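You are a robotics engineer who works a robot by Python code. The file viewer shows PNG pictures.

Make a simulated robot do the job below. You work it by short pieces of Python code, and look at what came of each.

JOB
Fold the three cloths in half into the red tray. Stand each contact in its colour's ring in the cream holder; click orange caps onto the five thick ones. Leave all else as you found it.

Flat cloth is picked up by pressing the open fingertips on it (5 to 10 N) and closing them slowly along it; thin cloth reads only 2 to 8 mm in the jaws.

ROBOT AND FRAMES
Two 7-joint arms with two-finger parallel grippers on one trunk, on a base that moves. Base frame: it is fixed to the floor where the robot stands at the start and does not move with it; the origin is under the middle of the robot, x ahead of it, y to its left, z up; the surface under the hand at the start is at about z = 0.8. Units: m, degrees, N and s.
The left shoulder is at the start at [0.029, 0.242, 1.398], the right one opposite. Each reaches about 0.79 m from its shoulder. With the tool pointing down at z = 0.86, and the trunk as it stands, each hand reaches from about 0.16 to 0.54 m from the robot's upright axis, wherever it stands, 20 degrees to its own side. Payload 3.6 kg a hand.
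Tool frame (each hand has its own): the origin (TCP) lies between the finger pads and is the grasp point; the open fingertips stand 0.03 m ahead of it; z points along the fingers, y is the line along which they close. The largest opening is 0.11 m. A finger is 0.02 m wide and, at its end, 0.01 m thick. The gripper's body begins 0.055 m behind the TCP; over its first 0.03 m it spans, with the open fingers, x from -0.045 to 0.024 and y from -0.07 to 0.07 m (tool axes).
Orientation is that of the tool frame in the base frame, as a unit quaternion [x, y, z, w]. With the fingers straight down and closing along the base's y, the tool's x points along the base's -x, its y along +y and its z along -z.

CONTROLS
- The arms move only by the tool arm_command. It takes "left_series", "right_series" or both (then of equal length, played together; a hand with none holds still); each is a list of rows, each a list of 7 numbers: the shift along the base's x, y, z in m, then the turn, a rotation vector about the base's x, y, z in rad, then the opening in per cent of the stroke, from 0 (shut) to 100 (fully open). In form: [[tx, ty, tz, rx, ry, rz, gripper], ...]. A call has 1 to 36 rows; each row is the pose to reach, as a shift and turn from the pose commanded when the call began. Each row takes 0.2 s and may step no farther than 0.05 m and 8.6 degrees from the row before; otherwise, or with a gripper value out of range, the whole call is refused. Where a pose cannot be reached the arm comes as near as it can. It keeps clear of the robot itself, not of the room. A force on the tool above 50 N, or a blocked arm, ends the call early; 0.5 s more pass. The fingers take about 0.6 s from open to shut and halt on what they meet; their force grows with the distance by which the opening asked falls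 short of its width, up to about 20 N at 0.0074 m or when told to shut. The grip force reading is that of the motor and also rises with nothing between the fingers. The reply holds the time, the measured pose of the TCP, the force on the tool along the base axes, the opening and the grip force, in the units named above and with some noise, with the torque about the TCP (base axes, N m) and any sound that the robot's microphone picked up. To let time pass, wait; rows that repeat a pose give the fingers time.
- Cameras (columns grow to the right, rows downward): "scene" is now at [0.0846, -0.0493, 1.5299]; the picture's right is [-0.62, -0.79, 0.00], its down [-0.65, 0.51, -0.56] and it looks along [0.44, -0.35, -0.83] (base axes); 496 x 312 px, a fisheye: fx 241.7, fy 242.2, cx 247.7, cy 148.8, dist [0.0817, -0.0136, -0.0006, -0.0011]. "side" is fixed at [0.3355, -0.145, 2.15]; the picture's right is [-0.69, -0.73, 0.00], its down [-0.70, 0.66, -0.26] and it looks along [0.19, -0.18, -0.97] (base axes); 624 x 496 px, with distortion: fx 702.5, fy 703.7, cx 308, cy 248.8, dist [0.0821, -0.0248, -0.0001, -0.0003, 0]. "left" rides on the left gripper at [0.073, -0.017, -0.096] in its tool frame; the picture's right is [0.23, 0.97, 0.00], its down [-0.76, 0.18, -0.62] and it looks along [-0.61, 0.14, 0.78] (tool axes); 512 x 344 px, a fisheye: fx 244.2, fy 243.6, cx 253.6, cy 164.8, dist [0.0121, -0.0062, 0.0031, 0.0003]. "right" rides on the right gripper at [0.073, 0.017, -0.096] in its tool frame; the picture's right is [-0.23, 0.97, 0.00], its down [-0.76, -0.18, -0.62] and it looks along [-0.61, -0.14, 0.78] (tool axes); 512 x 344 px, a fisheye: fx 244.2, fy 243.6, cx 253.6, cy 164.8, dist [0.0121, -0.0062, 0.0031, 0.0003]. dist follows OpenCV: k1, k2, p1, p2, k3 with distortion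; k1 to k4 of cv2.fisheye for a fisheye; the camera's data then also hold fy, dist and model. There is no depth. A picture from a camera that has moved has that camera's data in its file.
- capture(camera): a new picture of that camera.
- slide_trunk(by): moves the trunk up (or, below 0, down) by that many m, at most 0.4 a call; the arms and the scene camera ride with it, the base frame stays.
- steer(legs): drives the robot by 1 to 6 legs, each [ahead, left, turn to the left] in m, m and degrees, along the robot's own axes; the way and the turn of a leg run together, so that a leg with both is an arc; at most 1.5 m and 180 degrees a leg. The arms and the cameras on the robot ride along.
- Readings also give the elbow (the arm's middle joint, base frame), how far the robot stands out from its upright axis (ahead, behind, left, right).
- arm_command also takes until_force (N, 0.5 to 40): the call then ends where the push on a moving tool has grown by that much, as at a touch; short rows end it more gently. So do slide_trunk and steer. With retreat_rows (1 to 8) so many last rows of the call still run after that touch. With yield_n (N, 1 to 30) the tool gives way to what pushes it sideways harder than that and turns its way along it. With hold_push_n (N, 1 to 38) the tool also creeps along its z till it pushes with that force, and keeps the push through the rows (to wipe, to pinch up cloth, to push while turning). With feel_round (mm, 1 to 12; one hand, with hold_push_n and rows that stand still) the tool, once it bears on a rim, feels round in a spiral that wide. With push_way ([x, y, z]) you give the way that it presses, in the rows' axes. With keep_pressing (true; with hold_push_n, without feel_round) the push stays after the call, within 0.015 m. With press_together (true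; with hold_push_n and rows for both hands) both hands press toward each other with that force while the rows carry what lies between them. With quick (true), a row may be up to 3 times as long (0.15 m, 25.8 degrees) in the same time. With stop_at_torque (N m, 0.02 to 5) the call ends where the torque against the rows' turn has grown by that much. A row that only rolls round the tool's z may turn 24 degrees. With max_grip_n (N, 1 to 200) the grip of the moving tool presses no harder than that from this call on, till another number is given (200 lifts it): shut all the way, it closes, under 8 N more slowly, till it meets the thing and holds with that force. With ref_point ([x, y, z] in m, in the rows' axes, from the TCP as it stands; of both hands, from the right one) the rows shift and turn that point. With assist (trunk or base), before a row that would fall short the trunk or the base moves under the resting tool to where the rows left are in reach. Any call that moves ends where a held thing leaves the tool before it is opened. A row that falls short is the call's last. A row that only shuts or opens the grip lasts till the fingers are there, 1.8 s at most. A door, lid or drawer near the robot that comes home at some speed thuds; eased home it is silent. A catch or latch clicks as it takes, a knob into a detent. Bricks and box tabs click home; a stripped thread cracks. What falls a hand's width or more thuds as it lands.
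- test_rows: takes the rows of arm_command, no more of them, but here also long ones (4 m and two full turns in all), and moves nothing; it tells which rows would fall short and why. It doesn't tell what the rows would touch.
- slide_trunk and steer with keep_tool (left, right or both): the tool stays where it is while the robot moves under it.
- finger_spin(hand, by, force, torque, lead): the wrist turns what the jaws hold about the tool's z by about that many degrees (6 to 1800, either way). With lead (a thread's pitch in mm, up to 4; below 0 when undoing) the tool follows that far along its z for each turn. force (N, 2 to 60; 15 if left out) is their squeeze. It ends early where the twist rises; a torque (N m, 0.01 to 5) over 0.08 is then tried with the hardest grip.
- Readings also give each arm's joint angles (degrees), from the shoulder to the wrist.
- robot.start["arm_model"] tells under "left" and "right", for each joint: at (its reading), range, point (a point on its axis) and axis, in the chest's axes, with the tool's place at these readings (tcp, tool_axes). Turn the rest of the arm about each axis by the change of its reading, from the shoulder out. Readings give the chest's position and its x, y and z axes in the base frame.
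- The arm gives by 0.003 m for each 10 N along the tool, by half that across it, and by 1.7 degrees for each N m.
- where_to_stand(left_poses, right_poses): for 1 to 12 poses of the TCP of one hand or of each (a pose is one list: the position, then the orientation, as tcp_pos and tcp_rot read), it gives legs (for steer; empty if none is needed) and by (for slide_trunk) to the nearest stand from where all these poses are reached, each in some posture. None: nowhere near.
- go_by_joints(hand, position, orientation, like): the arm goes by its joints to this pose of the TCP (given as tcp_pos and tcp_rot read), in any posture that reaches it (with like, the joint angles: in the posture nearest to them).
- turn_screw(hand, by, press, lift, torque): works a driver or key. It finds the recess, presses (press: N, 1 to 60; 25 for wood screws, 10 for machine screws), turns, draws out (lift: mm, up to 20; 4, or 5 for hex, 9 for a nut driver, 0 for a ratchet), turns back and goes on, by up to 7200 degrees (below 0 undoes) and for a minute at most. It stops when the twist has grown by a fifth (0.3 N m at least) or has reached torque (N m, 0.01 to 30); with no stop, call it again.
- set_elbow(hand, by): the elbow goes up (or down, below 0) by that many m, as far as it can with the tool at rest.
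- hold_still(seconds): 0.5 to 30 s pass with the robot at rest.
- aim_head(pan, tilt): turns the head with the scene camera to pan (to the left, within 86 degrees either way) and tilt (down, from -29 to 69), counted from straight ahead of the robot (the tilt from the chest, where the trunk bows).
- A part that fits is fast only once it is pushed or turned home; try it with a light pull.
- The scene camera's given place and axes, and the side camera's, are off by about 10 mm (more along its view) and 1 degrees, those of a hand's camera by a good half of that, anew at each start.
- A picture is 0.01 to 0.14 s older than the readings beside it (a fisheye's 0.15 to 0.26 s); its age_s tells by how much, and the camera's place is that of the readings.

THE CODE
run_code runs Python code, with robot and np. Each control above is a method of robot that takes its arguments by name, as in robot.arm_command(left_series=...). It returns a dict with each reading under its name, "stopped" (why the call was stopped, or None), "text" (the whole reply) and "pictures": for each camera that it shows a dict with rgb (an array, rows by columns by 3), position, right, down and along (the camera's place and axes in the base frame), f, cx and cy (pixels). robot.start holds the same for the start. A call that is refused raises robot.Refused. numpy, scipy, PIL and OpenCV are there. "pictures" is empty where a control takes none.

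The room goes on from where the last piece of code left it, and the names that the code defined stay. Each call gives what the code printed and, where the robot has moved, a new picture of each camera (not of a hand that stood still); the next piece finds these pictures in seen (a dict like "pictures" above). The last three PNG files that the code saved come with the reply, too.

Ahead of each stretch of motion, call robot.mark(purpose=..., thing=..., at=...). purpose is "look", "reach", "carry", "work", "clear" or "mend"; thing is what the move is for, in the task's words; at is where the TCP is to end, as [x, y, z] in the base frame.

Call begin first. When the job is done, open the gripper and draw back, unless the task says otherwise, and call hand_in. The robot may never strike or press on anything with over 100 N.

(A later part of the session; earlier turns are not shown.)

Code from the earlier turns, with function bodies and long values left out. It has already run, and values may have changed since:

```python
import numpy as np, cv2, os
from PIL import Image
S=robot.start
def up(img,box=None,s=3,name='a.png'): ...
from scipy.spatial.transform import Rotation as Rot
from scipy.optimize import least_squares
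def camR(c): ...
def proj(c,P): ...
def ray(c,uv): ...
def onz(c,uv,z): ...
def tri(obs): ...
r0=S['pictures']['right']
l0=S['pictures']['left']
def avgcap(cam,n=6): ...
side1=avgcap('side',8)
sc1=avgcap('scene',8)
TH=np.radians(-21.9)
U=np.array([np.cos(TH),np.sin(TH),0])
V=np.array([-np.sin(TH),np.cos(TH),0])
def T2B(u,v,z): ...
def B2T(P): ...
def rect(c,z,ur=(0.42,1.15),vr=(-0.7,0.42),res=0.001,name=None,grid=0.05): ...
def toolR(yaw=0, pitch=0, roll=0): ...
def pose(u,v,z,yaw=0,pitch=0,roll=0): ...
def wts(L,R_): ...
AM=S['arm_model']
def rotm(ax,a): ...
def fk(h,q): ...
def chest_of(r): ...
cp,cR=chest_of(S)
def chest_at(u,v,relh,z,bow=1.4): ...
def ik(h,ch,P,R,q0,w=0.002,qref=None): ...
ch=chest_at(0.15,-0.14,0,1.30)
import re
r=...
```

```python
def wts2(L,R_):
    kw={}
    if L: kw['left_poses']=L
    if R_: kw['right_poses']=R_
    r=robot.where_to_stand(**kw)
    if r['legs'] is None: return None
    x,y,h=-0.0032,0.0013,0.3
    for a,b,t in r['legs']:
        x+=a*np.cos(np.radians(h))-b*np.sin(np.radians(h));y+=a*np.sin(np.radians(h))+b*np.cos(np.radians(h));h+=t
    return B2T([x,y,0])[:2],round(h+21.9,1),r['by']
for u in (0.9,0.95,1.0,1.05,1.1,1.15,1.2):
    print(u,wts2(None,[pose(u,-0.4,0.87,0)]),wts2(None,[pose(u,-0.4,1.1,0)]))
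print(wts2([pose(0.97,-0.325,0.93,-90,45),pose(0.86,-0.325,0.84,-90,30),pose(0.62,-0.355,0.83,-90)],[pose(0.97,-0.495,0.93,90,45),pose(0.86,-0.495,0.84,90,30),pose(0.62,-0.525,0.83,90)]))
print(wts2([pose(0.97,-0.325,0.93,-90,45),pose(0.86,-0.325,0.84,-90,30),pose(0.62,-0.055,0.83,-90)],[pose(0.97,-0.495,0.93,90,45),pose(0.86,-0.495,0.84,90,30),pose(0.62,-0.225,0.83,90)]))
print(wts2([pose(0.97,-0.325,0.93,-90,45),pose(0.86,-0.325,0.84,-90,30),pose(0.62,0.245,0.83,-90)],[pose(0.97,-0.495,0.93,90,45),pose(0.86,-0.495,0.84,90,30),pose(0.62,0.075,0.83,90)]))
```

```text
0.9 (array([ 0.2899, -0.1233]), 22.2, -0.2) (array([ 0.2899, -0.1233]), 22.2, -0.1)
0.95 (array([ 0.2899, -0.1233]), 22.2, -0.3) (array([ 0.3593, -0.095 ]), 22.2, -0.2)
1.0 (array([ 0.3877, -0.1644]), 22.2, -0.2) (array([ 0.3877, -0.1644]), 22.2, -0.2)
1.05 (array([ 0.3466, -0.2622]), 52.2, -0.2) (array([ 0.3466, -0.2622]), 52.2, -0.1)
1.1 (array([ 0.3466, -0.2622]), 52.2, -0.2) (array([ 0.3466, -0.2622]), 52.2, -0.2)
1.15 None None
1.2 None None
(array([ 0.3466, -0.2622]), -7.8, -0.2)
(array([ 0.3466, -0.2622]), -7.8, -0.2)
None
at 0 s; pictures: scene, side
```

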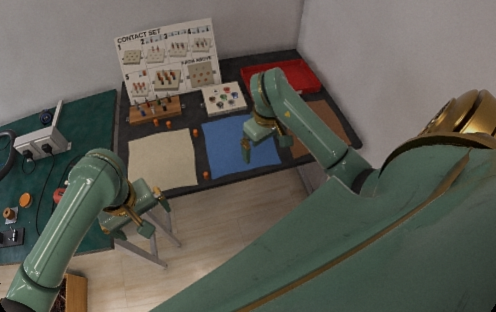

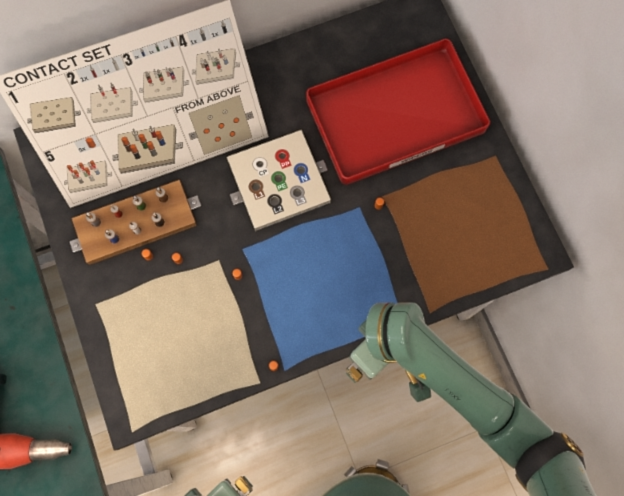

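```python
def tip2tcp(u,v,z,yaw,pitch,roll=0):
    R=toolR(yaw,pitch,roll);return T2B(u,v,z)-0.03*R[:,2],R
def chk(ch,h,lst,q0=None):
    q=S[h+'_joint angles'] if q0 is None else q0
    for a in lst:
        P,R=tip2tcp(*a);q,e,ea,pts=ik(h,ch,P,R,q)
        print(h,a,q.round(0),round(e,4),round(ea,1),'elbow',pts[3].round(3),'d',round(np.linalg.norm(pts[5]-pts[1]),3))
    return q
for st in [(0.19,0.02,8),(0.2,0.0,12)]:
    ch=chest_at(*st,1.268,4);print(st)
    ql=chk(ch,'left',[(0.62,0.245,0.8,-90,0),(0.62,0.245,0.97,-90,0)])
    qr=chk(ch,'right',[(0.62,0.075,0.8,90,0),(0.62,0.075,0.97,90,0)])
ch=chest_at(0.33,-0.2,-12,1.268,4)
chk(ch,'left',[(0.8,-0.325,0.98,-90,20),(0.98,-0.325,0.93,-90,40),(0.875,-0.325,0.815,-90,35),(0.62,-0.055,0.8,-90,0),(0.62,-0.345,0.8,-90,0)],ql)
chk(ch,'right',[(0.8,-0.495,0.98,90,20),(0.98,-0.495,0.93,90,40),(0.875,-0.495,0.815,90,35),(0.62,-0.225,0.8,90,0),(0.62,-0.51,0.8,90,0)],qr)
up(l0['rgb'],None,2,'a.png');up(r0['rgb'],None,2,'b.png')
```

```text
(0.19, 0.02, 8)
left (0.62, 0.245, 0.8, -90, 0) [  44.   27.  -61.   86.   80. -106.  -16.] 0.0 0.0 elbow [0.387 0.414 1.053] d 0.478
left (0.62, 0.245, 0.97, -90, 0) [  67.   36.  -68.  104.  113. -124.    7.] 0.0 0.0 elbow [0.43  0.46  1.153] d 0.417
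right (0.62, 0.075, 0.8, 90, 0) [ 29.  -7. -38.  76. 147. 124.  94.] 0.0 0.0 elbow [ 0.42  -0.134  0.999] d 0.51
right (0.62, 0.075, 0.97, 90, 0) [ 54.   4. -55.  94. 158. 158.  95.] 0.0 0.0 elbow [ 0.526 -0.175  1.079] d 0.453
(0.2, 0.0, 12)
left (0.62, 0.245, 0.8, -90, 0) [  45.   26.  -62.   84.   80. -106.  -20.] 0.0 0.0 elbow [0.377 0.399 1.053] d 0.484
left (0.62, 0.245, 0.97, -90, 0) [  65.   33.  -66.  102.  113. -127.    4.] 0.0 0.0 elbow [0.415 0.444 1.144] d 0.423
right (0.62, 0.075, 0.8, 90, 0) [ 28.  -5. -39.  79. 146. 126.  97.] 0.0 0.0 elbow [ 0.437 -0.148  0.994] d 0.501
right (0.62, 0.075, 0.97, 90, 0) [ 54.   6. -55.  97. 158. 160.  99.] 0.0 0.0 elbow [ 0.549 -0.182  1.077] d 0.442
left (0.8, -0.325, 0.98, -90, 20) [  72.    5.  -79.   91.   91. -124.   44.] 0.0 0.0 elbow [ 0.72  -0.037  1.155] d 0.462
left (0.98, -0.325, 0.93, -90, 40) [ 71.  -2. -83.  54.  52. -83.  12.] 0.0 0.0 elbow [ 0.707 -0.072  1.148] d 0.561
left (0.875, -0.325, 0.815, -90, 35) [ 58.  -1. -89.  62.  45. -85.  25.] 0.0 0.0 elbow [ 0.674 -0.06   1.084] d 0.543
left (0.62, -0.055, 0.8, -90, 0) [  52.   52. -101.  127.   67.  -88.   33.] 0.0 0.0 elbow [0.634 0.217 1.119] d 0.319
left (0.62, -0.345, 0.8, -90, 0) [  56.   -2.  -96.   85.   83. -100.   44.] 0.0 0.0 elbow [ 0.662 -0.063  1.071] d 0.482
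right (0.8, -0.495, 0.98, 90, 20) [ 39.  24. -29. 108. 164. 134.  65.] 0.0 0.0 elbow [ 0.495 -0.6    1.045] d 0.402
right (0.98, -0.495, 0.93, 90, 40) [ 44.  -2.  -9.  66. 164.  78.  65.] 0.0 0.0 elbow [ 0.554 -0.478  1.046] d 0.534
right (0.875, -0.495, 0.815, 90, 35) [ 23.  -1.  -7.  80. 164.  75.  63.] 0.0 0.0 elbow [ 0.461 -0.468  0.981] d 0.498
right (0.62, -0.225, 0.8, 90, 0) [ 16.  -2. -56.  98. 139. 135.  86.] 0.0 0.0 elbow [ 0.421 -0.428  0.967] d 0.439
right (0.62, -0.51, 0.8, 90, 0) [  5.  24. -20. 112. 157. 130.  58.] 0.0 0.0 elbow [ 0.34  -0.572  0.979] d 0.383
at 0 s; pictures: a.png, b.png
```

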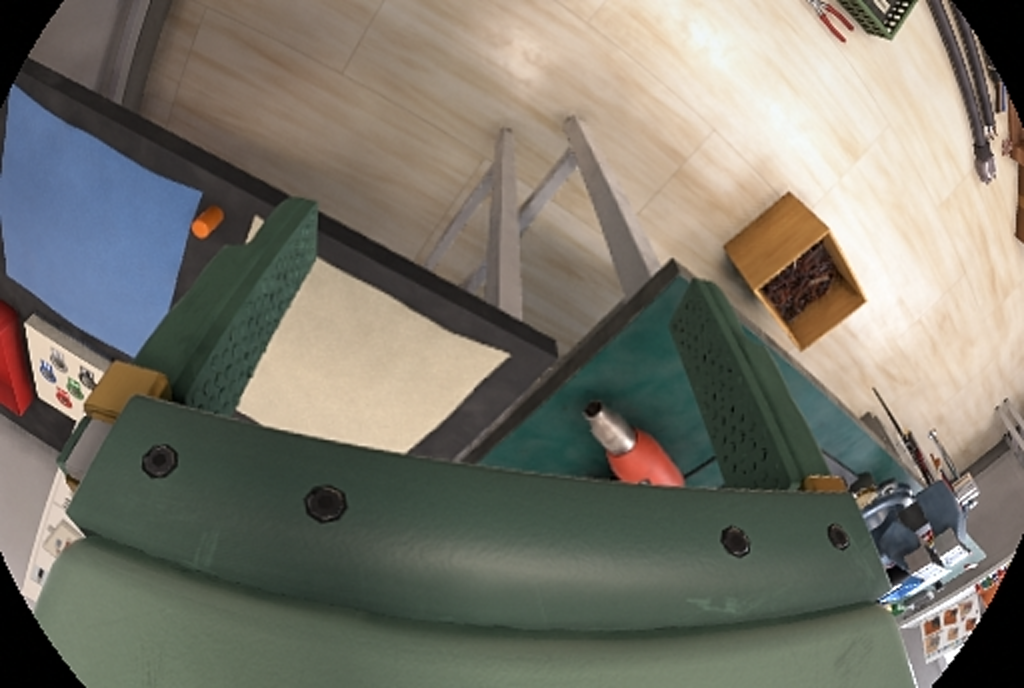

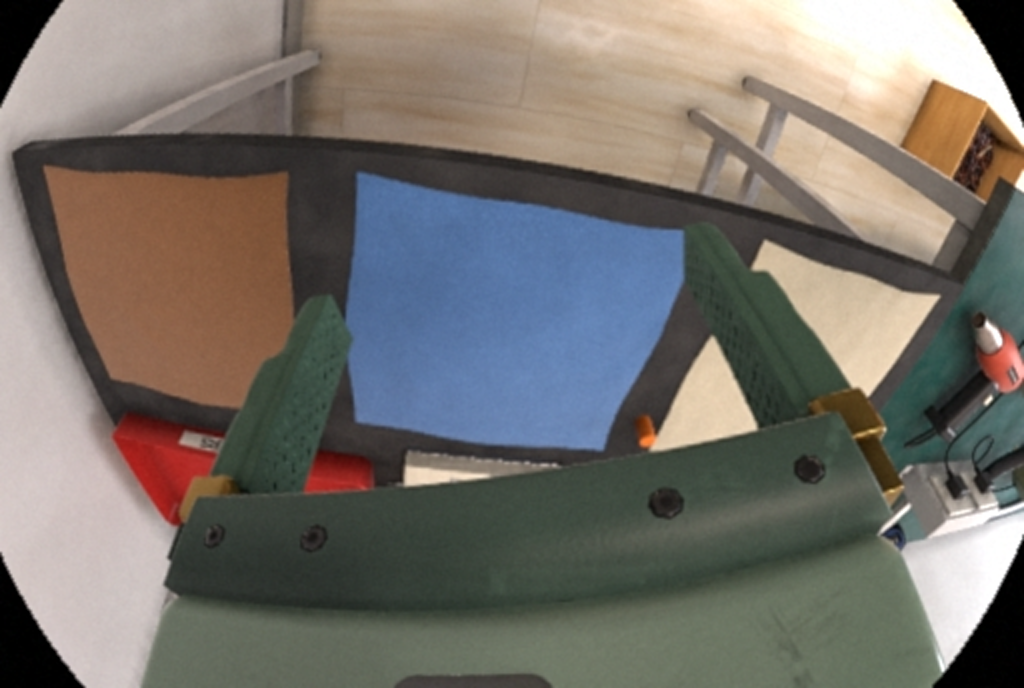

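```python
def rotm(ax,a):
    ax=np.array(ax,float);ax/=np.linalg.norm(ax);a=np.radians(a);K=np.array([[0,-ax[2],ax[1]],[ax[2],0,-ax[0]],[-ax[1],ax[0],0]])
    return np.eye(3)+np.sin(a)*K+(1-np.cos(a))*K@K
def ik3(h,ch,P,R,q0,j3):
    cp,cR=ch;Pl=cR.T@(np.array(P)-cp);Rl=cR.T@R
    def f(x):
        q=np.r_[x[:2],j3,x[2:]];p,Rr,_=fk(h,q);return np.r_[(p-Pl)*10,Rot.from_matrix(Rr@Rl.T).as_rotvec()*2]
    s=least_squares(f,np.r_[q0[:2],q0[3:]],method='lm',max_nfev=300)
    q=np.r_[s.x[:2],j3,s.x[2:]];q=(q+180)%360-180
    p,Rr,pts=fk(h,q);return q,np.linalg.norm(s.fun),B2T(cp+pts@cR.T)
ch=chest_at(0.33,-0.2,-12,1.268,4)
for a in [(0.62,-0.51,0.8,90,0),(0.62,-0.51,0.95,90,10),(0.8,-0.495,0.98,90,20),(0.98,-0.495,0.93,90,40),(0.875,-0.495,0.815,90,35)]:
    P,R=tip2tcp(*a);print(a)
    for j3 in (-30,-15,0,15):
        for q0 in ([10,10,0,100,160,120,60],[10,10,0,100,-90,-120,-60]):
            q,e,pts=ik3('right',ch,P,R,np.array(q0,float),j3);print('   ',q.round(0),round(e,3),pts[3].round(3),end=' | ')
        print()
```

```text
(0.62, -0.51, 0.8, 90, 0)
    [ 10.  34. -30. 112. 171. 121.  73.] 0.0 [ 0.352 -0.618  1.004] |     [ 10.  34. -30. 112. 171. 121.  73.] 0.0 [ 0.352 -0.618  1.004] | 
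    [  3.  19. -15. 112. 150. 134.  50.] 0.0 [ 0.337 -0.547  0.97 ] |     [  3.  19. -15. 112. 150. 134.  50.] 0.0 [ 0.337 -0.547  0.97 ] | 
    [  1.   0.   0. 112. 126. 140.  24.] 0.0 [ 0.344 -0.452  0.954] |     [   1.    0.    0.  112.   54. -140.  -48.] 0.0 [ 0.344 -0.452  0.954] | 
    [  3. -19.  15. 112. 112. 134.   7.] 0.0 [ 0.377 -0.362  0.969] |     [   3.  -19.   15.  112.   31. -134.  -74.] 0.0 [ 0.377 -0.362  0.969] | 
(0.62, -0.51, 0.95, 90, 10)
    [ 22.  49. -30. 137. 179. 135.  83.] 0.0 [ 0.374 -0.686  1.067] |     [  22.   49.  -30.  137.  100. -135.    3.] 0.0 [ 0.374 -0.686  1.068] | 
    [ 12.  32. -15. 137. 135. 173.  35.] 0.0 [ 0.367 -0.616  1.005] |     [ -47. -156.  -15.  137.  -48.  -37.  155.] 0.0 [ 0.596 -0.381  1.425] | 
    [   3.   17.    0.  139.  116. -180.    7.] 0.249 [ 0.34  -0.54   0.968] |     [-43. 176.   0. 137.   5. -16.  78.] 0.0 [ 0.572 -0.523  1.456] | 
    [ 11. -30.  15. 138.  58. 180. -49.] 0.121 [ 0.424 -0.315  0.998] |     [-47. 148.  15. 137.  67. -37.  14.] 0.0 [ 0.524 -0.649  1.414] | 
(0.8, -0.495, 0.98, 90, 20)
    [ 40.  25. -30. 108. 165. 133.  67.] 0.0 [ 0.495 -0.603  1.048] |     [ 40.  25. -30. 108. 165. 133.  67.] 0.0 [ 0.495 -0.603  1.048] | 
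    [ 34.  10. -15. 108. 137. 148.  39.] 0.0 [ 0.496 -0.531  1.012] |     [ -49. -155.  -15.  108.  -79.  -30. -167.] 0.0 [ 0.598 -0.374  1.418] | 
    [ 31.  -8.   0. 108. 111. 154.  13.] 0.0 [ 0.506 -0.44   1.005] |     [ -46. -172.    0.  108. -103.   -8. -166.] 0.0 [ 0.593 -0.459  1.442] | 
    [ 34. -25.  15. 108.  99. 143.   2.] 0.0 [ 0.521 -0.358  1.033] |     [-49. 170.  15. 108. -89.  15. 155.] 0.0 [ 0.58  -0.549  1.432] | 
(0.98, -0.495, 0.93, 90, 40)
    [ 48.  10. -30.  66. 179.  74.  81.] 0.0 [ 0.554 -0.536  1.063] |     [ 48.  10. -30.  66.  41. -74. -57.] 0.0 [ 0.554 -0.536  1.063] | 
    [ 45.   2. -15.  66. 169.  77.  70.] 0.0 [ 0.553 -0.497  1.049] |     [ 45.   2. -15.  66.  32. -77. -67.] 0.0 [ 0.553 -0.497  1.049] | 
    [ 44.  -7.   0.  66. 158.  79.  58.] 0.0 [ 0.557 -0.454  1.047] |     [ 44.  -7.   0.  66.  23. -79. -77.] 0.0 [ 0.557 -0.454  1.047] | 
    [ 45. -16.  15.  66. 148.  78.  48.] 0.0 [ 0.564 -0.414  1.057] |     [ 45. -16.  15.  66.  12. -78. -88.] 0.0 [ 0.564 -0.414  1.057] | 
(0.875, -0.495, 0.815, 90, 35)
    [ 28.  16. -30.  80. 177.  71.  86.] 0.0 [ 0.464 -0.549  1.001] |     [ 28.  16. -30.  80.  36. -71. -55.] 0.0 [ 0.464 -0.549  1.001] | 
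    [ 24.   6. -15.  80. 169.  74.  71.] 0.0 [ 0.46  -0.499  0.984] |     [ 24.   6. -15.  80.  30. -74. -67.] 0.0 [ 0.459 -0.499  0.984] | 
    [ 23.  -6.   0.  80. 160.  75.  57.] 0.0 [ 0.464 -0.443  0.982] |     [ 23.  -6.   0.  80.  23. -75. -81.] 0.0 [ 0.464 -0.443  0.982] | 
    [ 24. -17.  15.  80. 153.  75.  43.] 0.0 [ 0.478 -0.392  0.995] |     [ 24. -17.  15.  80.  14. -75. -95.] 0.0 [ 0.478 -0.392  0.995] |
at 0 s; pictures: none, as the robot has not moved
```

```python
from scipy.spatial.transform import Slerp
cur=dict(S);LOG=[]
def upd(r,show=True):
    for k,v in r.items():
        if k not in('pictures','text'): cur[k]=v
    if show: st(r)
    return r
def tcp(h): return np.array(cur[h+'_tcp_pos'],float),Rot.from_quat(cur[h+'_tcp_rot']).as_matrix()
def basepose():
    x,y,hd=cur['robot x, y, heading'];t=B2T([x,y,0]);return t[0],t[1],hd-np.degrees(TH)
def st(r=None):
    if r is not None and r.get('stopped'): print('STOPPED:',r['stopped'])
    if r is not None:
        known=set(S.keys())
        for k,v in r.items():
            if k not in known: print('  *',k,':',v)
    print('t',cur['time'],'base',np.round(basepose(),3),'chest',B2T(cur['chest position']).round(3),'bow',round(np.degrees(np.arcsin(-cur['chest axes'][0][2])),1),'out',cur['stands out'])
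    for h in('left','right'):
        P,R=tcp(h);print(' ',h,'tcp',B2T(P).round(4),'z',B2T(R[:,2]).round(3),'x',B2T(R[:,0]).round(3),'w',cur[h+'_width'],'gf',cur[h+'_finger_force'],'F',B2T(cur[h+'_ft_force']).round(1),'\n      elbow',B2T(cur[h+'_elbow']).round(3),'q',cur[h+'_joint angles'])
def leg_to(u,v,rel,arc=True):
    u0,v0,h0=basepose();d=np.array([u-u0,v-v0]);dt=rel-h0
    a=np.radians(h0+(dt/2 if arc else 0));k=1 if (abs(dt)<1e-3 or not arc) else np.radians(dt)/2/np.sin(np.radians(dt)/2)
    return [float(k*(d[0]*np.cos(a)+d[1]*np.sin(a))),float(k*(-d[0]*np.sin(a)+d[1]*np.cos(a))),float(dt)]
def mark(p,t,u,v,z): robot.mark(purpose=p,thing=t,at=[float(x) for x in T2B(u,v,z)])
mark('reach','cream cloth',0.62,0.245,0.83)
lg=leg_to(0.19,0.02,8);print(lg)
r=upd(robot.steer(legs=[lg]))
r=upd(robot.aim_head(pan=-3,tilt=52),False)
```

```text
[0.19247352309025645, -0.031178099166850135, -14.2]
t 2.5 base [0.187 0.013 7.3  ] chest [0.199 0.019 1.398] bow 1.4 out [0.41, 0.32, 0.36, 0.42]
  left tcp [0.5283 0.1027 1.0345] z [-0.002  0.008 -1.   ] x [-0.991 -0.135  0.001] w 0.1101 gf 0.0 F [0.2 0.1 0.1] 
      elbow [0.384 0.346 1.171] q [41.7, 15.5, -65.5, 104.1, 93.4, -133.4, 120.8]
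  right tcp [ 0.582  -0.2525  1.0073] z [ 0.005 -0.005 -1.   ] x [-0.992 -0.129 -0.005] w 0.1101 gf 0.0 F [ 0.   0.2 -0.2] 
      elbow [ 0.314 -0.329  1.112] q [5.4, 22.4, -2.4, 111.2, 144.7, 147.1, 131.5]
at 4 s; pictures: scene, right, left, side
```

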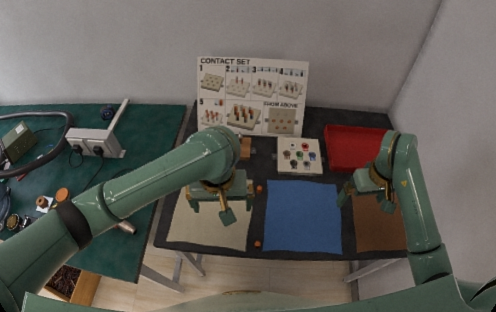

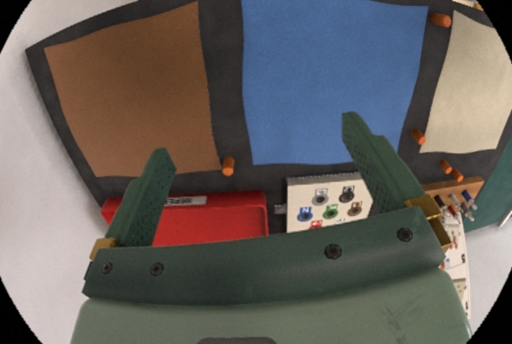

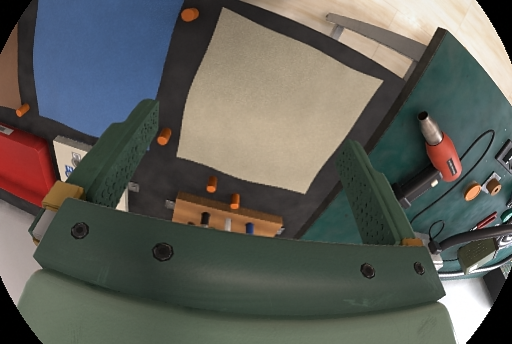

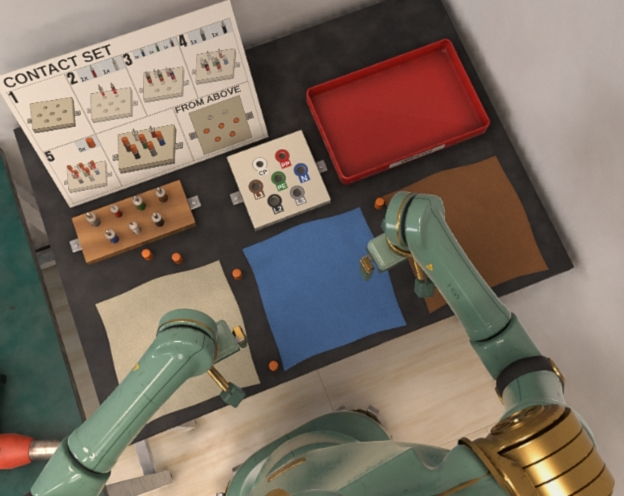

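```python
VW={}
def snap(name,cam,n=4):
    c=avgcap(cam,n)
    if cam in('left','right'):
        c['tcp']=tcp(cam);c['w']=cur[cam+'_width'];c['q']=list(cur[cam+'_joint angles'])
    c['cam']=cam;VW[name]=c;return c
for nm,c,cam in(('l0',l0,'left'),('r0',r0,'right')):
    c=dict(c);c['cam']=cam;c['tcp']=(np.array(S[cam+'_tcp_pos']),Rot.from_quat(S[cam+'_tcp_rot']).as_matrix());VW[nm]=c
side1['cam']='side';VW['s1']=side1;sc1['cam']='scene';VW['sc1']=sc1
snap('l1','left');snap('r1','right');snap('sc2','scene');snap('s2','side')
rect(VW['l1'],0.8,name='a.png');rect(VW['r1'],0.8,name='b.png');rect(VW['r0'],0.8,name='c.png')
```

```text
at 4 s; pictures: a.png, b.png, c.png
```

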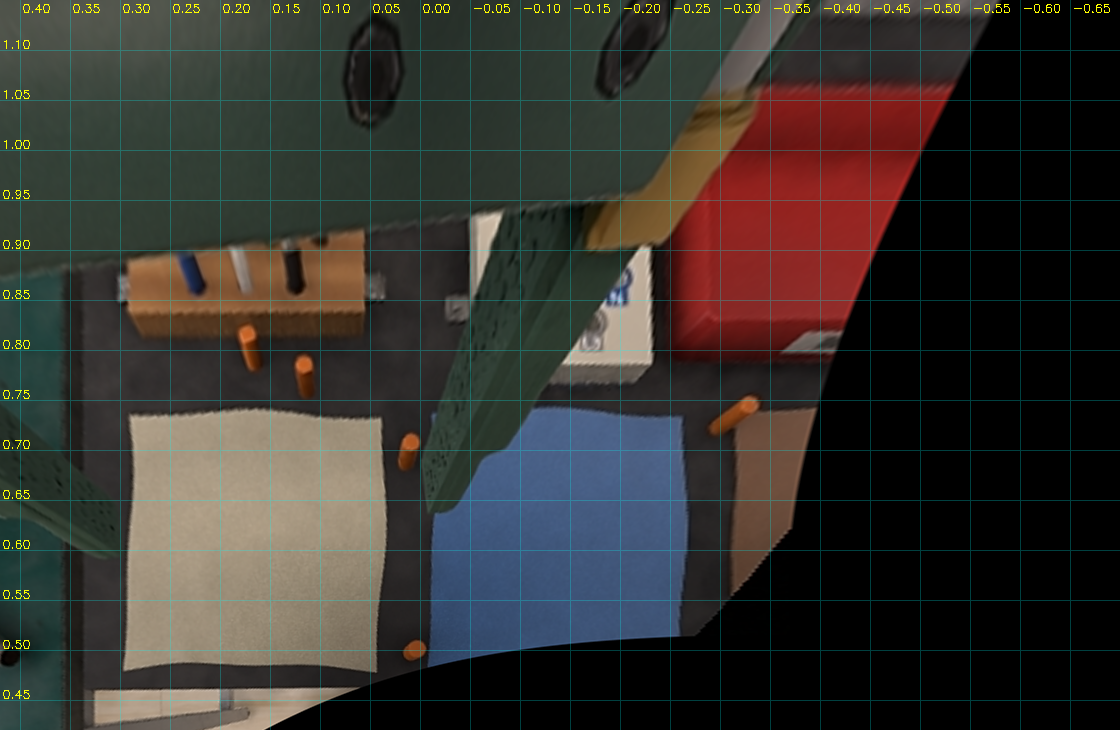

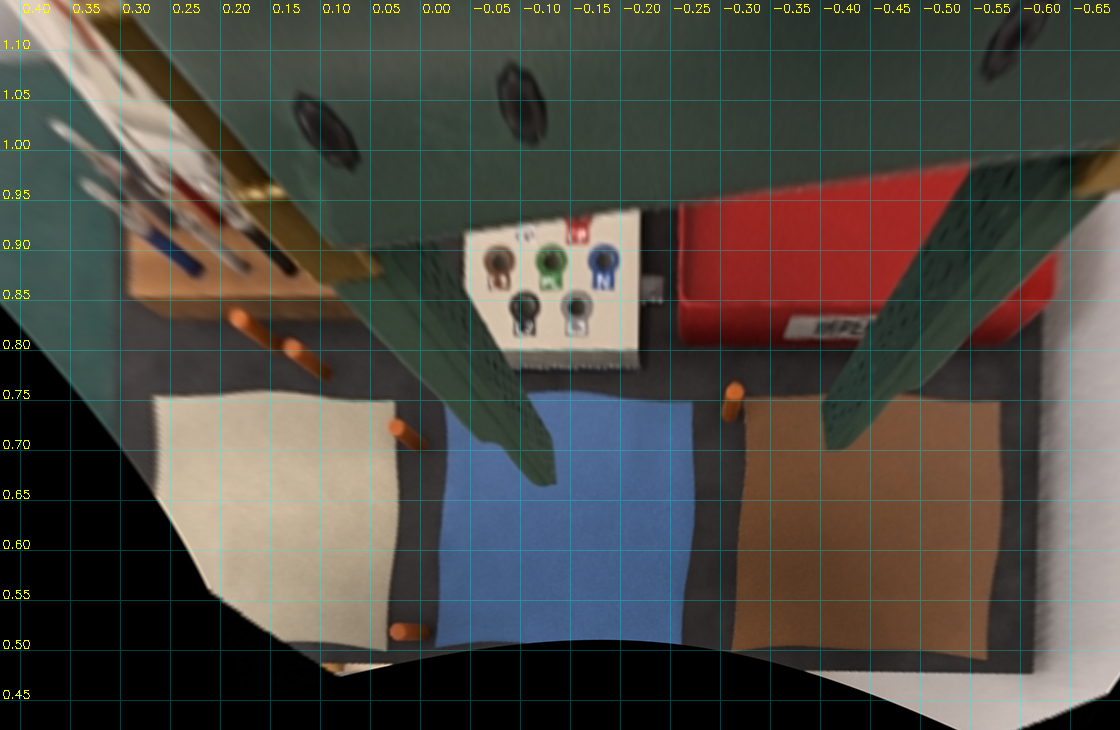

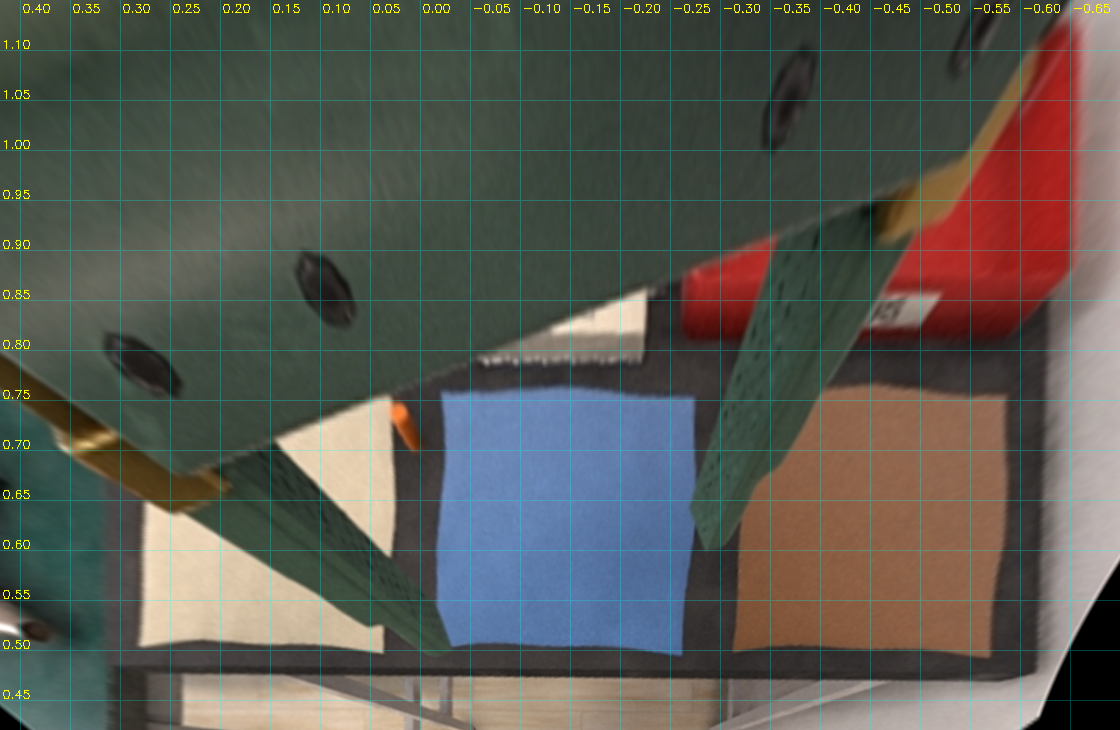

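```python
CMD={}   # last commanded opening (percent)
CMD['left']=100;CMD['right']=100
def pct(w): return float(np.clip(w/0.11*100,0,100))
def ease(n,kind='both'):
    t=np.linspace(0,1,n+1)[1:]
    if kind=='both': return 0.5*t+0.5*(0.5-0.5*np.cos(np.pi*t))
    if kind=='out': return 0.4*t+0.6*np.sin(np.pi/2*t)
    return t
def dense(h,wps,start=None,blend=0.03):
    # wps: list of (P,R,grip%) ; returns dense arrays over the waypoint index
    P0,R0=start if start is not None else tcp(h)
    Ps=[P0]+[np.array(w[0],float) for w in wps];Rs=[R0]+[w[1] for w in wps];G=[CMD[h]]
    for w in wps: G.append(G[-1] if w[2] is None else w[2])
    return np.array(Ps),Rot.from_matrix(np.array(Rs)),np.array(G,float)
def plan(paths,step=0.04,ang=7.5,kind='both',starts=None,smooth=0.02,nmin=1):
    D={h:dense(h,w,None if not starts else starts.get(h)) for h,w in paths.items()}
    m=len(next(iter(paths.values())))
    cost=np.zeros(m)
    for h,(P,R,G) in D.items():
        c=np.maximum(np.linalg.norm(np.diff(P,axis=0),axis=1)/step,np.degrees((R[1:]*R[:-1].inv()).magnitude())/ang)
        cost=np.maximum(cost,c)
    cost=np.maximum(cost,1e-3);cs=np.r_[0,np.cumsum(cost)]
    n=max(nmin,int(np.ceil(cs[-1]*(1.15 if kind!='lin' else 1)-1e-6)))
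    while True:
        s=ease(n,kind)*cs[-1];out={};ok=True
        for h,(P,R,G) in D.items():
            def pos(ss): return np.stack([np.interp(ss,cs,P[:,i]) for i in range(3)],-1)
            hw=np.minimum(smooth/step,np.minimum(s,cs[-1]-s))
            Pp=np.mean([pos(s+hw*k) for k in np.linspace(-1,1,9)],0)
            Rr=Slerp(cs,R)(np.clip(s,0,cs[-1]));g=np.interp(s,cs,G)
            rv=(Rr*R[0].inv()).as_rotvec()
            rows=np.c_[Pp-P[0],rv,g]
            dP=np.linalg.norm(np.diff(np.r_[[P[0]],Pp],axis=0),axis=1).max()
            allR=Rot.concatenate([R[0],Rr]);dA=np.degrees((allR[1:]*allR[:-1].inv()).magnitude()).max()
            if dP>0.0495 or dA>8.5: ok=False
            out[h]=rows
        if ok: return out
        n+=1
def kw_of(rows): return {h+'_series':[[float(x) for x in r] for r in v] for h,v in rows.items()}
def test(rows):
    t=robot.test_rows(**kw_of(rows))['text'];print('test',len(next(iter(rows.values()))),'rows:',t);return 'every row' in t
def run(rows,show=True,**k):
    r=robot.arm_command(**kw_of(rows),**k)
    for h,v in rows.items(): CMD[h]=float(v[-1][6])
    return upd(r,show)
def W(u,v,z,yaw=0,pitch=0,w=None,roll=0):   # TCP waypoint in table axes
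    return (T2B(u,v,z),toolR(yaw,pitch,roll),None if w is None else pct(w))
def WT(u,v,z,yaw=0,pitch=0,w=None,roll=0):  # fingertip waypoint
    P,R=tip2tcp(u,v,z,yaw,pitch,roll);return (P,R,None if w is None else pct(w))
rows=plan({'left':[W(0.612,0.245,1.02,-90,0,0.06)],'right':[W(0.622,0.07,1.02,90,0,0.06)]})
if test(rows):
    mark('reach','cream cloth',0.612,0.245,0.83)
    run(rows)
    snap('l2','left');snap('r2','right');snap('s3','side');snap('sc3','scene')
```

```text
test 15 rows: every row is in reach
  * left joints allow a turn about the tool's z of : [160.0, -180.0]
  * right joints allow a turn about the tool's z of : [40.0, -270.0]
t 7.3 base [0.187 0.013 7.4  ] chest [0.198 0.019 1.398] bow 1.4 out [0.51, 0.32, 0.44, 0.3]
  left tcp [0.6122 0.246  1.0196] z [-0.006 -0.006 -1.   ] x [-0.002  1.    -0.006] w 0.0602 gf 0.0 F [-0.2 -0.1  0. ] 
      elbow [0.369 0.403 1.188] q [41.7, 25.8, -50.7, 89.7, 88.5, -122.2, -10.7]
  right tcp [0.622  0.0702 1.0198] z [ 0.002 -0.004 -1.   ] x [-0.002 -1.     0.004] w 0.0602 gf 0.1 F [-0.   0.1 -0.1] 
      elbow [ 0.429 -0.138  1.153] q [34.8, -6.7, -38.8, 77.0, 144.8, 136.3, 87.8]
at 7 s; pictures: scene, right, left, side
```

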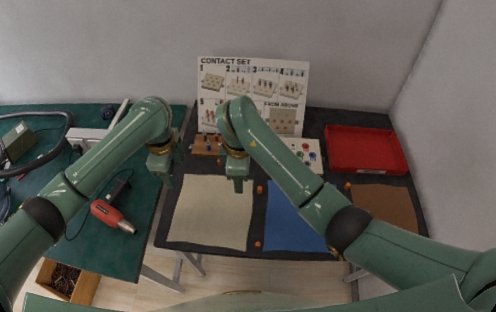

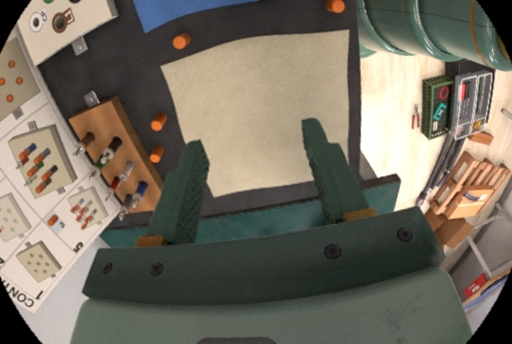

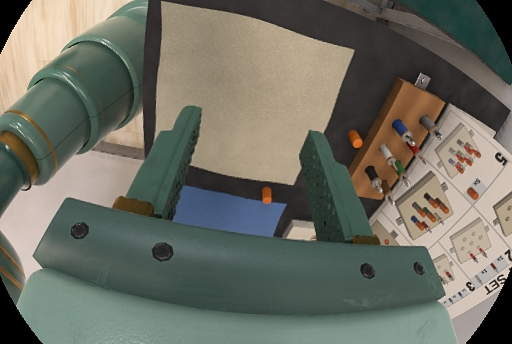

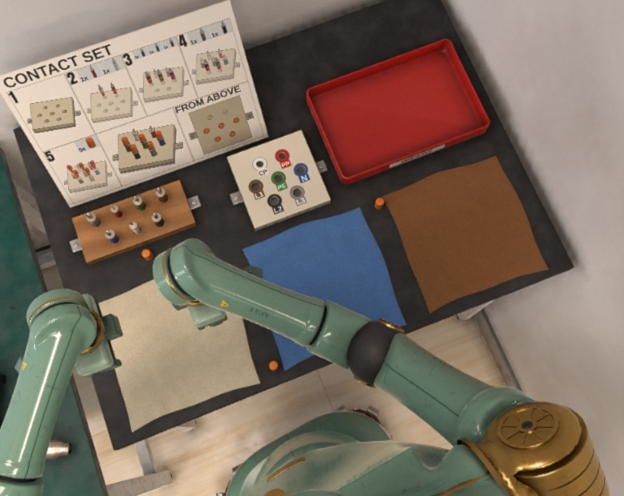

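```python
r=upd(robot.slide_trunk(by=-0.13))
snap('l3','left');snap('r3','right');snap('sc4','scene')
```

```text
t 9.4 base [0.187 0.013 7.4  ] chest [0.219 0.022 1.268] bow 4.8 out [0.51, 0.32, 0.47, 0.3]
  left tcp [0.612  0.245  0.8912] z [-0.003 -0.005 -1.   ] x [-0.005  1.    -0.005] w 0.0602 gf 0.1 F [-0.3 -0.2  0. ] 
      elbow [0.4   0.442 1.096] q [54.3, 33.6, -68.0, 95.5, 92.7, -109.6, -6.8]
  right tcp [0.6211 0.0705 0.8907] z [ 0.002 -0.001 -1.   ] x [-0.005 -1.     0.001] w 0.0602 gf 0.0 F [-0.2  0.1  0.2] 
      elbow [ 0.441 -0.146  1.013] q [35.8, -4.9, -41.1, 83.0, 143.0, 140.5, 87.9]
at 9 s; pictures: scene, right, left, side
```

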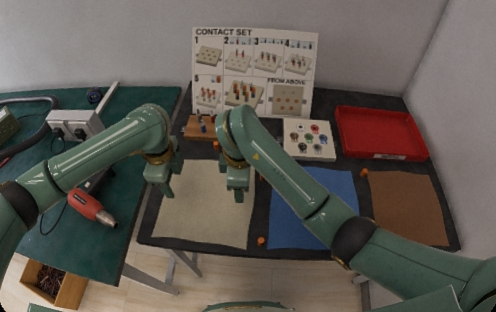

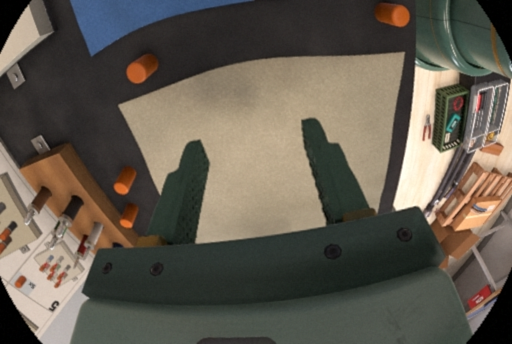

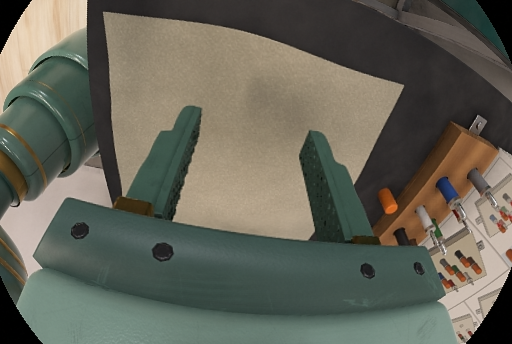

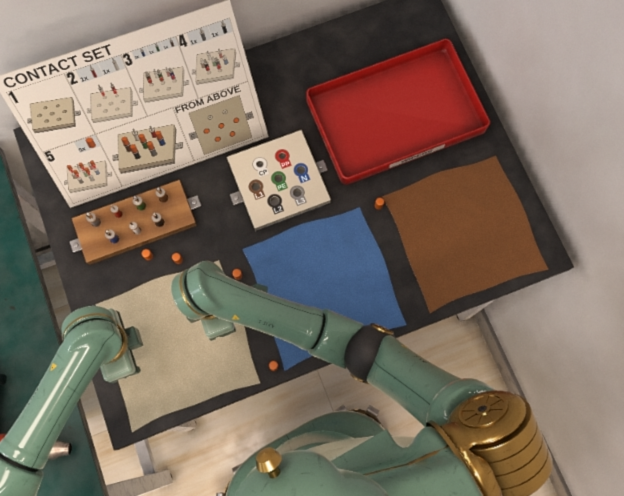

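```python
def patch(c,ctr,half=0.035,res=0.0005,key='rgbf'):
    n=int(round(2*half/res))+1;o=np.linspace(half,-half,n);dv,du=np.meshgrid(o,o)
    P=T2B(*ctr)+du.reshape(-1,1)*U+dv.reshape(-1,1)*V
    m=proj(c,P).reshape(n,n,2).astype(np.float32)
    src=c[key] if key in c else c['rgb'].astype(np.float32)
    im=cv2.remap(src,m[...,0],m[...,1],cv2.INTER_CUBIC)
    h_,w_=src.shape[:2];valid=(m[...,0]>1)&(m[...,0]<w_-2)&(m[...,1]>1)&(m[...,1]<h_-2)
    return im,valid,(lambda x,y:T2B(*ctr)+(half-y*res)*U+(half-x*res)*V)
CORN={}
for nm,v0 in(('cr',0.16),('bl',-0.141),('br',-0.442)):
    for su in(1,-1):
        for sv in(1,-1):
            CORN[nm+('F' if su>0 else 'N')+('L' if sv>0 else 'R')]=(0.618+0.125*su,v0+0.125*sv,su,sv)
def find_corner(c,u,v,su,sv,z=0.8,half=0.04):
    res=0.0005
    im,valid,back=patch(c,(u,v,z),half,res);n=im.shape[0];c0=n//2
    px=lambda du,dv:(int(c0-du/res),int(c0-dv/res))
    a=px(-su*half*.8,-sv*half*.8);col=im[a[0]-3:a[0]+4,a[1]-3:a[1]+4].mean((0,1))
    dark=np.median(im[valid][np.argsort(im[valid].sum(1))[:int(valid.sum()*.5)]],0) if valid.sum()>500 else None
    if dark is None or not valid[a]: return None,im
    d=col-dark;s=((im-dark)@d)/(d@d);perp=np.linalg.norm((im-dark)-s[...,None]*d,axis=2)/np.linalg.norm(d)
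    m=((s>0.5)&(perp<0.3)&valid).astype(np.uint8)
    m=cv2.morphologyEx(m,cv2.MORPH_OPEN,np.ones((3,3),np.uint8))
    nl,lab=cv2.connectedComponents(m)
    if lab[a]==0: return None,im
    cs,_=cv2.findContours((lab==lab[a]).astype(np.uint8),cv2.RETR_EXTERNAL,cv2.CHAIN_APPROX_NONE);C=cs[0][:,0].astype(float)
    k=np.argmax(-su*C[:,1]-sv*C[:,0]);p=C[k];dd=C-p;r=np.linalg.norm(dd,axis=1)*res
    inner=(C.min(1)>1)&(C.max(1)<n-2)
    A=C[(r>0.004)&(r<0.02)&(abs(dd[:,0])>abs(dd[:,1]))&inner];B=C[(r>0.004)&(r<0.02)&(abs(dd[:,0])<=abs(dd[:,1]))&inner]
    if len(A)<12 or len(B)<12: return None,im
    a1=np.polyfit(A[:,0],A[:,1],1);b1=np.polyfit(B[:,1],B[:,0],1)
    if abs(a1[0])>.3 or abs(b1[0])>.3 or np.std(np.polyval(a1,A[:,0])-A[:,1])>1.5 or np.std(np.polyval(b1,B[:,1])-B[:,0])>1.5: return None,im
    y=(a1[0]*b1[1]+a1[1])/(1-a1[0]*b1[0]);x=np.polyval(b1,y)
    x-=0.5*sv;y-=0.5*su
    im=im.copy();cv2.drawMarker(im,(int(round(x)),int(round(y))),(255,0,255),cv2.MARKER_CROSS,10,1)
    return proj(c,back(x,y))[0],im
OBS={}
def corners_all(names,fn):
    rowsim=[]
    for nm in names:
        c=VW[nm];ims=[]
        for k,(u,v,su,sv) in CORN.items():
            try: uv,im=find_corner(c,u,v,su,sv)
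            except Exception as e: uv=None;im=np.zeros((161,161,3))
            if uv is not None: OBS[(nm,k)]=uv
            im=cv2.resize(np.clip(im,0,255).astype(np.uint8),(110,110));cv2.putText(im,nm+' '+k,(2,10),0,0.38,(255,255,0) if uv is not None else (255,0,0),1);ims.append(im)
        rowsim.append(np.hstack(ims))
    Image.fromarray(np.vstack(rowsim)).save(fn)
corners_all(['s1','s2','l0','l1','l2','l3','r0','r1','r2','r3'],'a.png')
corners_all(['sc1','sc2','sc3','sc4'],'b.png')
```

```text
at 9 s; pictures: a.png, b.png
```

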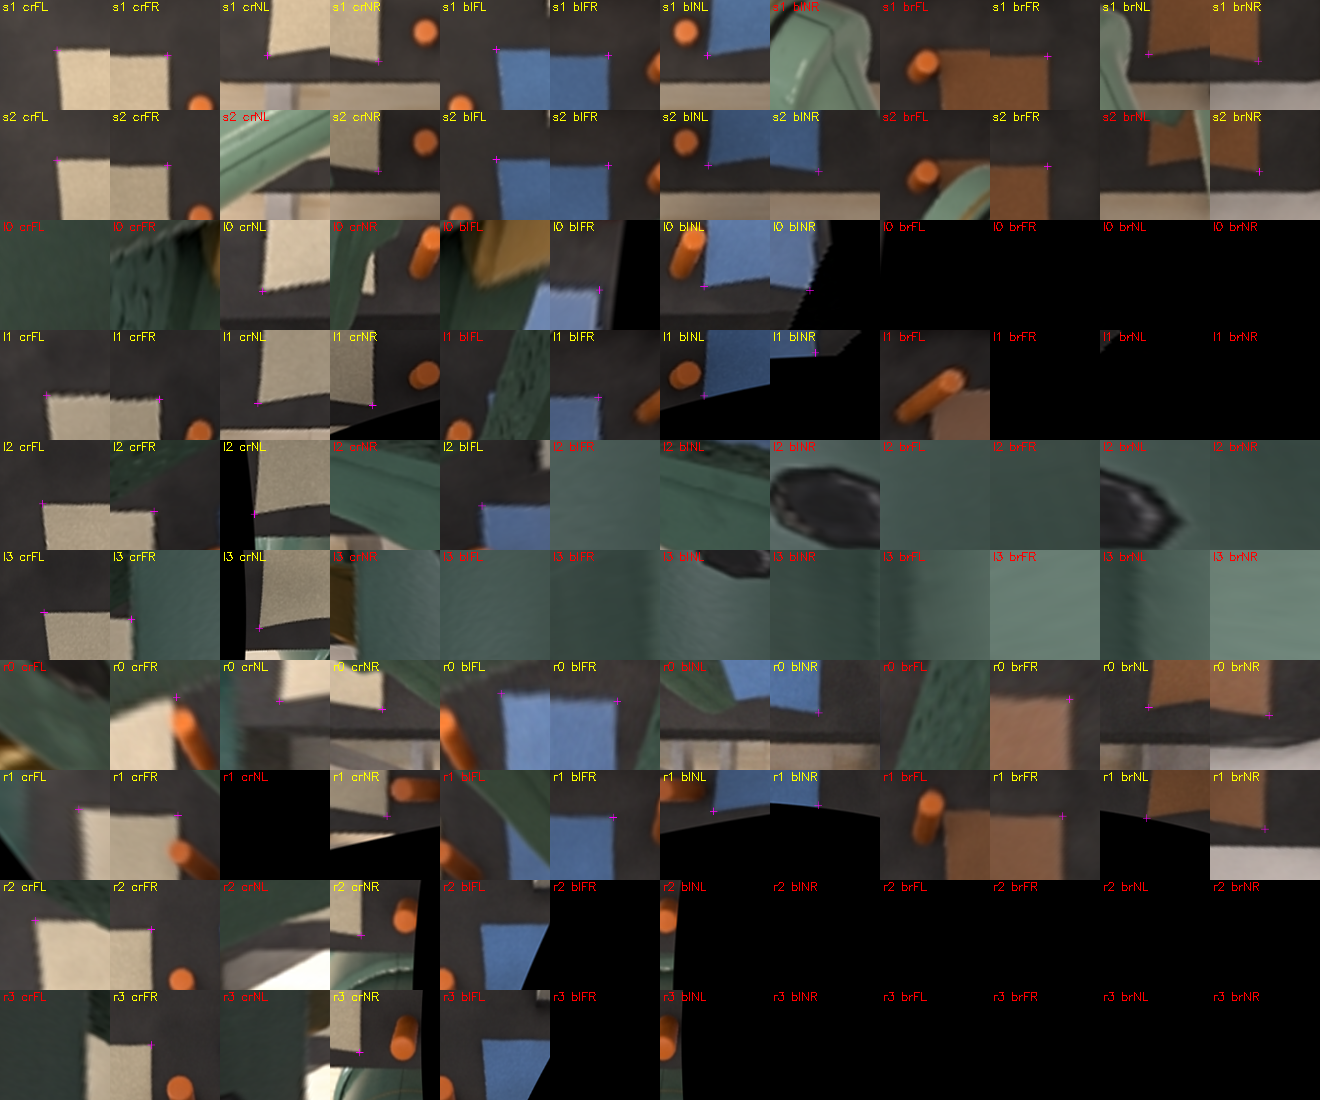

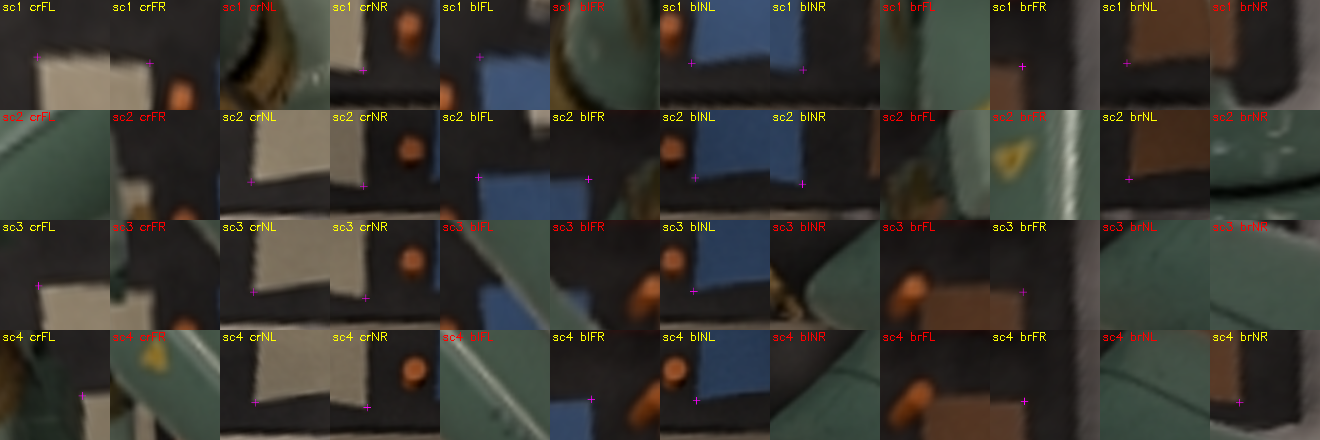

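```python
for k in [('r0','crFR'),('l0','blNR'),('l1','blNR'),('l1','blNL'),('r1','blNR'),('l3','crFR'),('r1','brNL')]: OBS.pop(k,None)
def toolcam(c):
    P,R=c['tcp'];d=dict(c);d['position']=R.T@(np.array(c['position'])-P)
    for k in('right','down','along'): d[k]=R.T@np.array(c[k])
    return d
for nm in('l0','l1','l2','l3','r0','r1','r2','r3'):
    d=toolcam(VW[nm]);print(nm,d['position'],d['right'],d['along'])
def zoom(c,box,s,pts=None,ticks=10):
    x0,y0,x1,y1=box;im=cv2.resize(c['rgb'][y0:y1,x0:x1],None,fx=s,fy=s,interpolation=cv2.INTER_CUBIC).copy()
    f=lambda p:(int(round((p[0]-x0+.5)*s-.5)),int(round((p[1]-y0+.5)*s-.5)))
    if ticks:
        for x in range((x0//ticks+1)*ticks,x1,ticks): cv2.line(im,f((x,y0)),(f((x,y0))[0],8),(255,255,0),1);cv2.putText(im,str(x),(f((x,y0))[0]-10,20),0,0.35,(255,255,0),1)
        for y in range((y0//ticks+1)*ticks,y1,ticks): cv2.line(im,(0,f((x0,y))[1]),(8,f((x0,y))[1]),(255,255,0),1);cv2.putText(im,str(y),(10,f((x0,y))[1]+4),0,0.35,(255,255,0),1)
    if pts is not None:
        for p in pts: cv2.drawMarker(im,f(p),(255,0,255),cv2.MARKER_CROSS,7,1)
    return im
def fpts(w): return [(x,s*(w/2+t),z) for s in(1,-1) for (x,t,z) in [(0.01,0,0.03),(-0.01,0,0.03),(0.01,0.01,0.03),(0.01,0,0.0),(-0.01,0,0),(0.01,0,-0.02)]]
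ims=[]
for nm in('l3','r3'):
    c=VW[nm];ims.append(zoom(c,(130,90,390,220),5,proj(toolcam(c),fpts(0.0602))))
Image.fromarray(ims[0]).save('a.png');Image.fromarray(ims[1]).save('b.png')
```

```text
l0 [ 0.0727 -0.0167 -0.0956] [ 0.2265  0.974  -0.0008] [-0.6062  0.1416  0.7827]
l1 [ 0.0727 -0.0165 -0.0956] [0.2288 0.9734 0.0013] [-0.6064  0.1415  0.7825]
l2 [ 0.0728 -0.0173 -0.0959] [ 0.2278  0.9736 -0.0001] [-0.6074  0.1422  0.7816]
l3 [ 0.0731 -0.0171 -0.0955] [0.228  0.9737 0.0003] [-0.6069  0.1419  0.782 ]
r0 [ 0.0726  0.0168 -0.0958] [-0.2256  0.9743 -0.0004] [-0.6063 -0.1401  0.7828]
r1 [ 0.0729  0.0167 -0.0957] [-0.2274  0.9738 -0.0002] [-0.6069 -0.1415  0.782 ]
r2 [ 0.0729  0.0173 -0.0959] [-0.2272  0.9738 -0.0015] [-0.6073 -0.1405  0.7819]
r3 [ 0.0729  0.0171 -0.0961] [-0.2262  0.974   0.0003] [-0.6063 -0.1411  0.7826]
at 9 s; pictures: a.png, b.png
```

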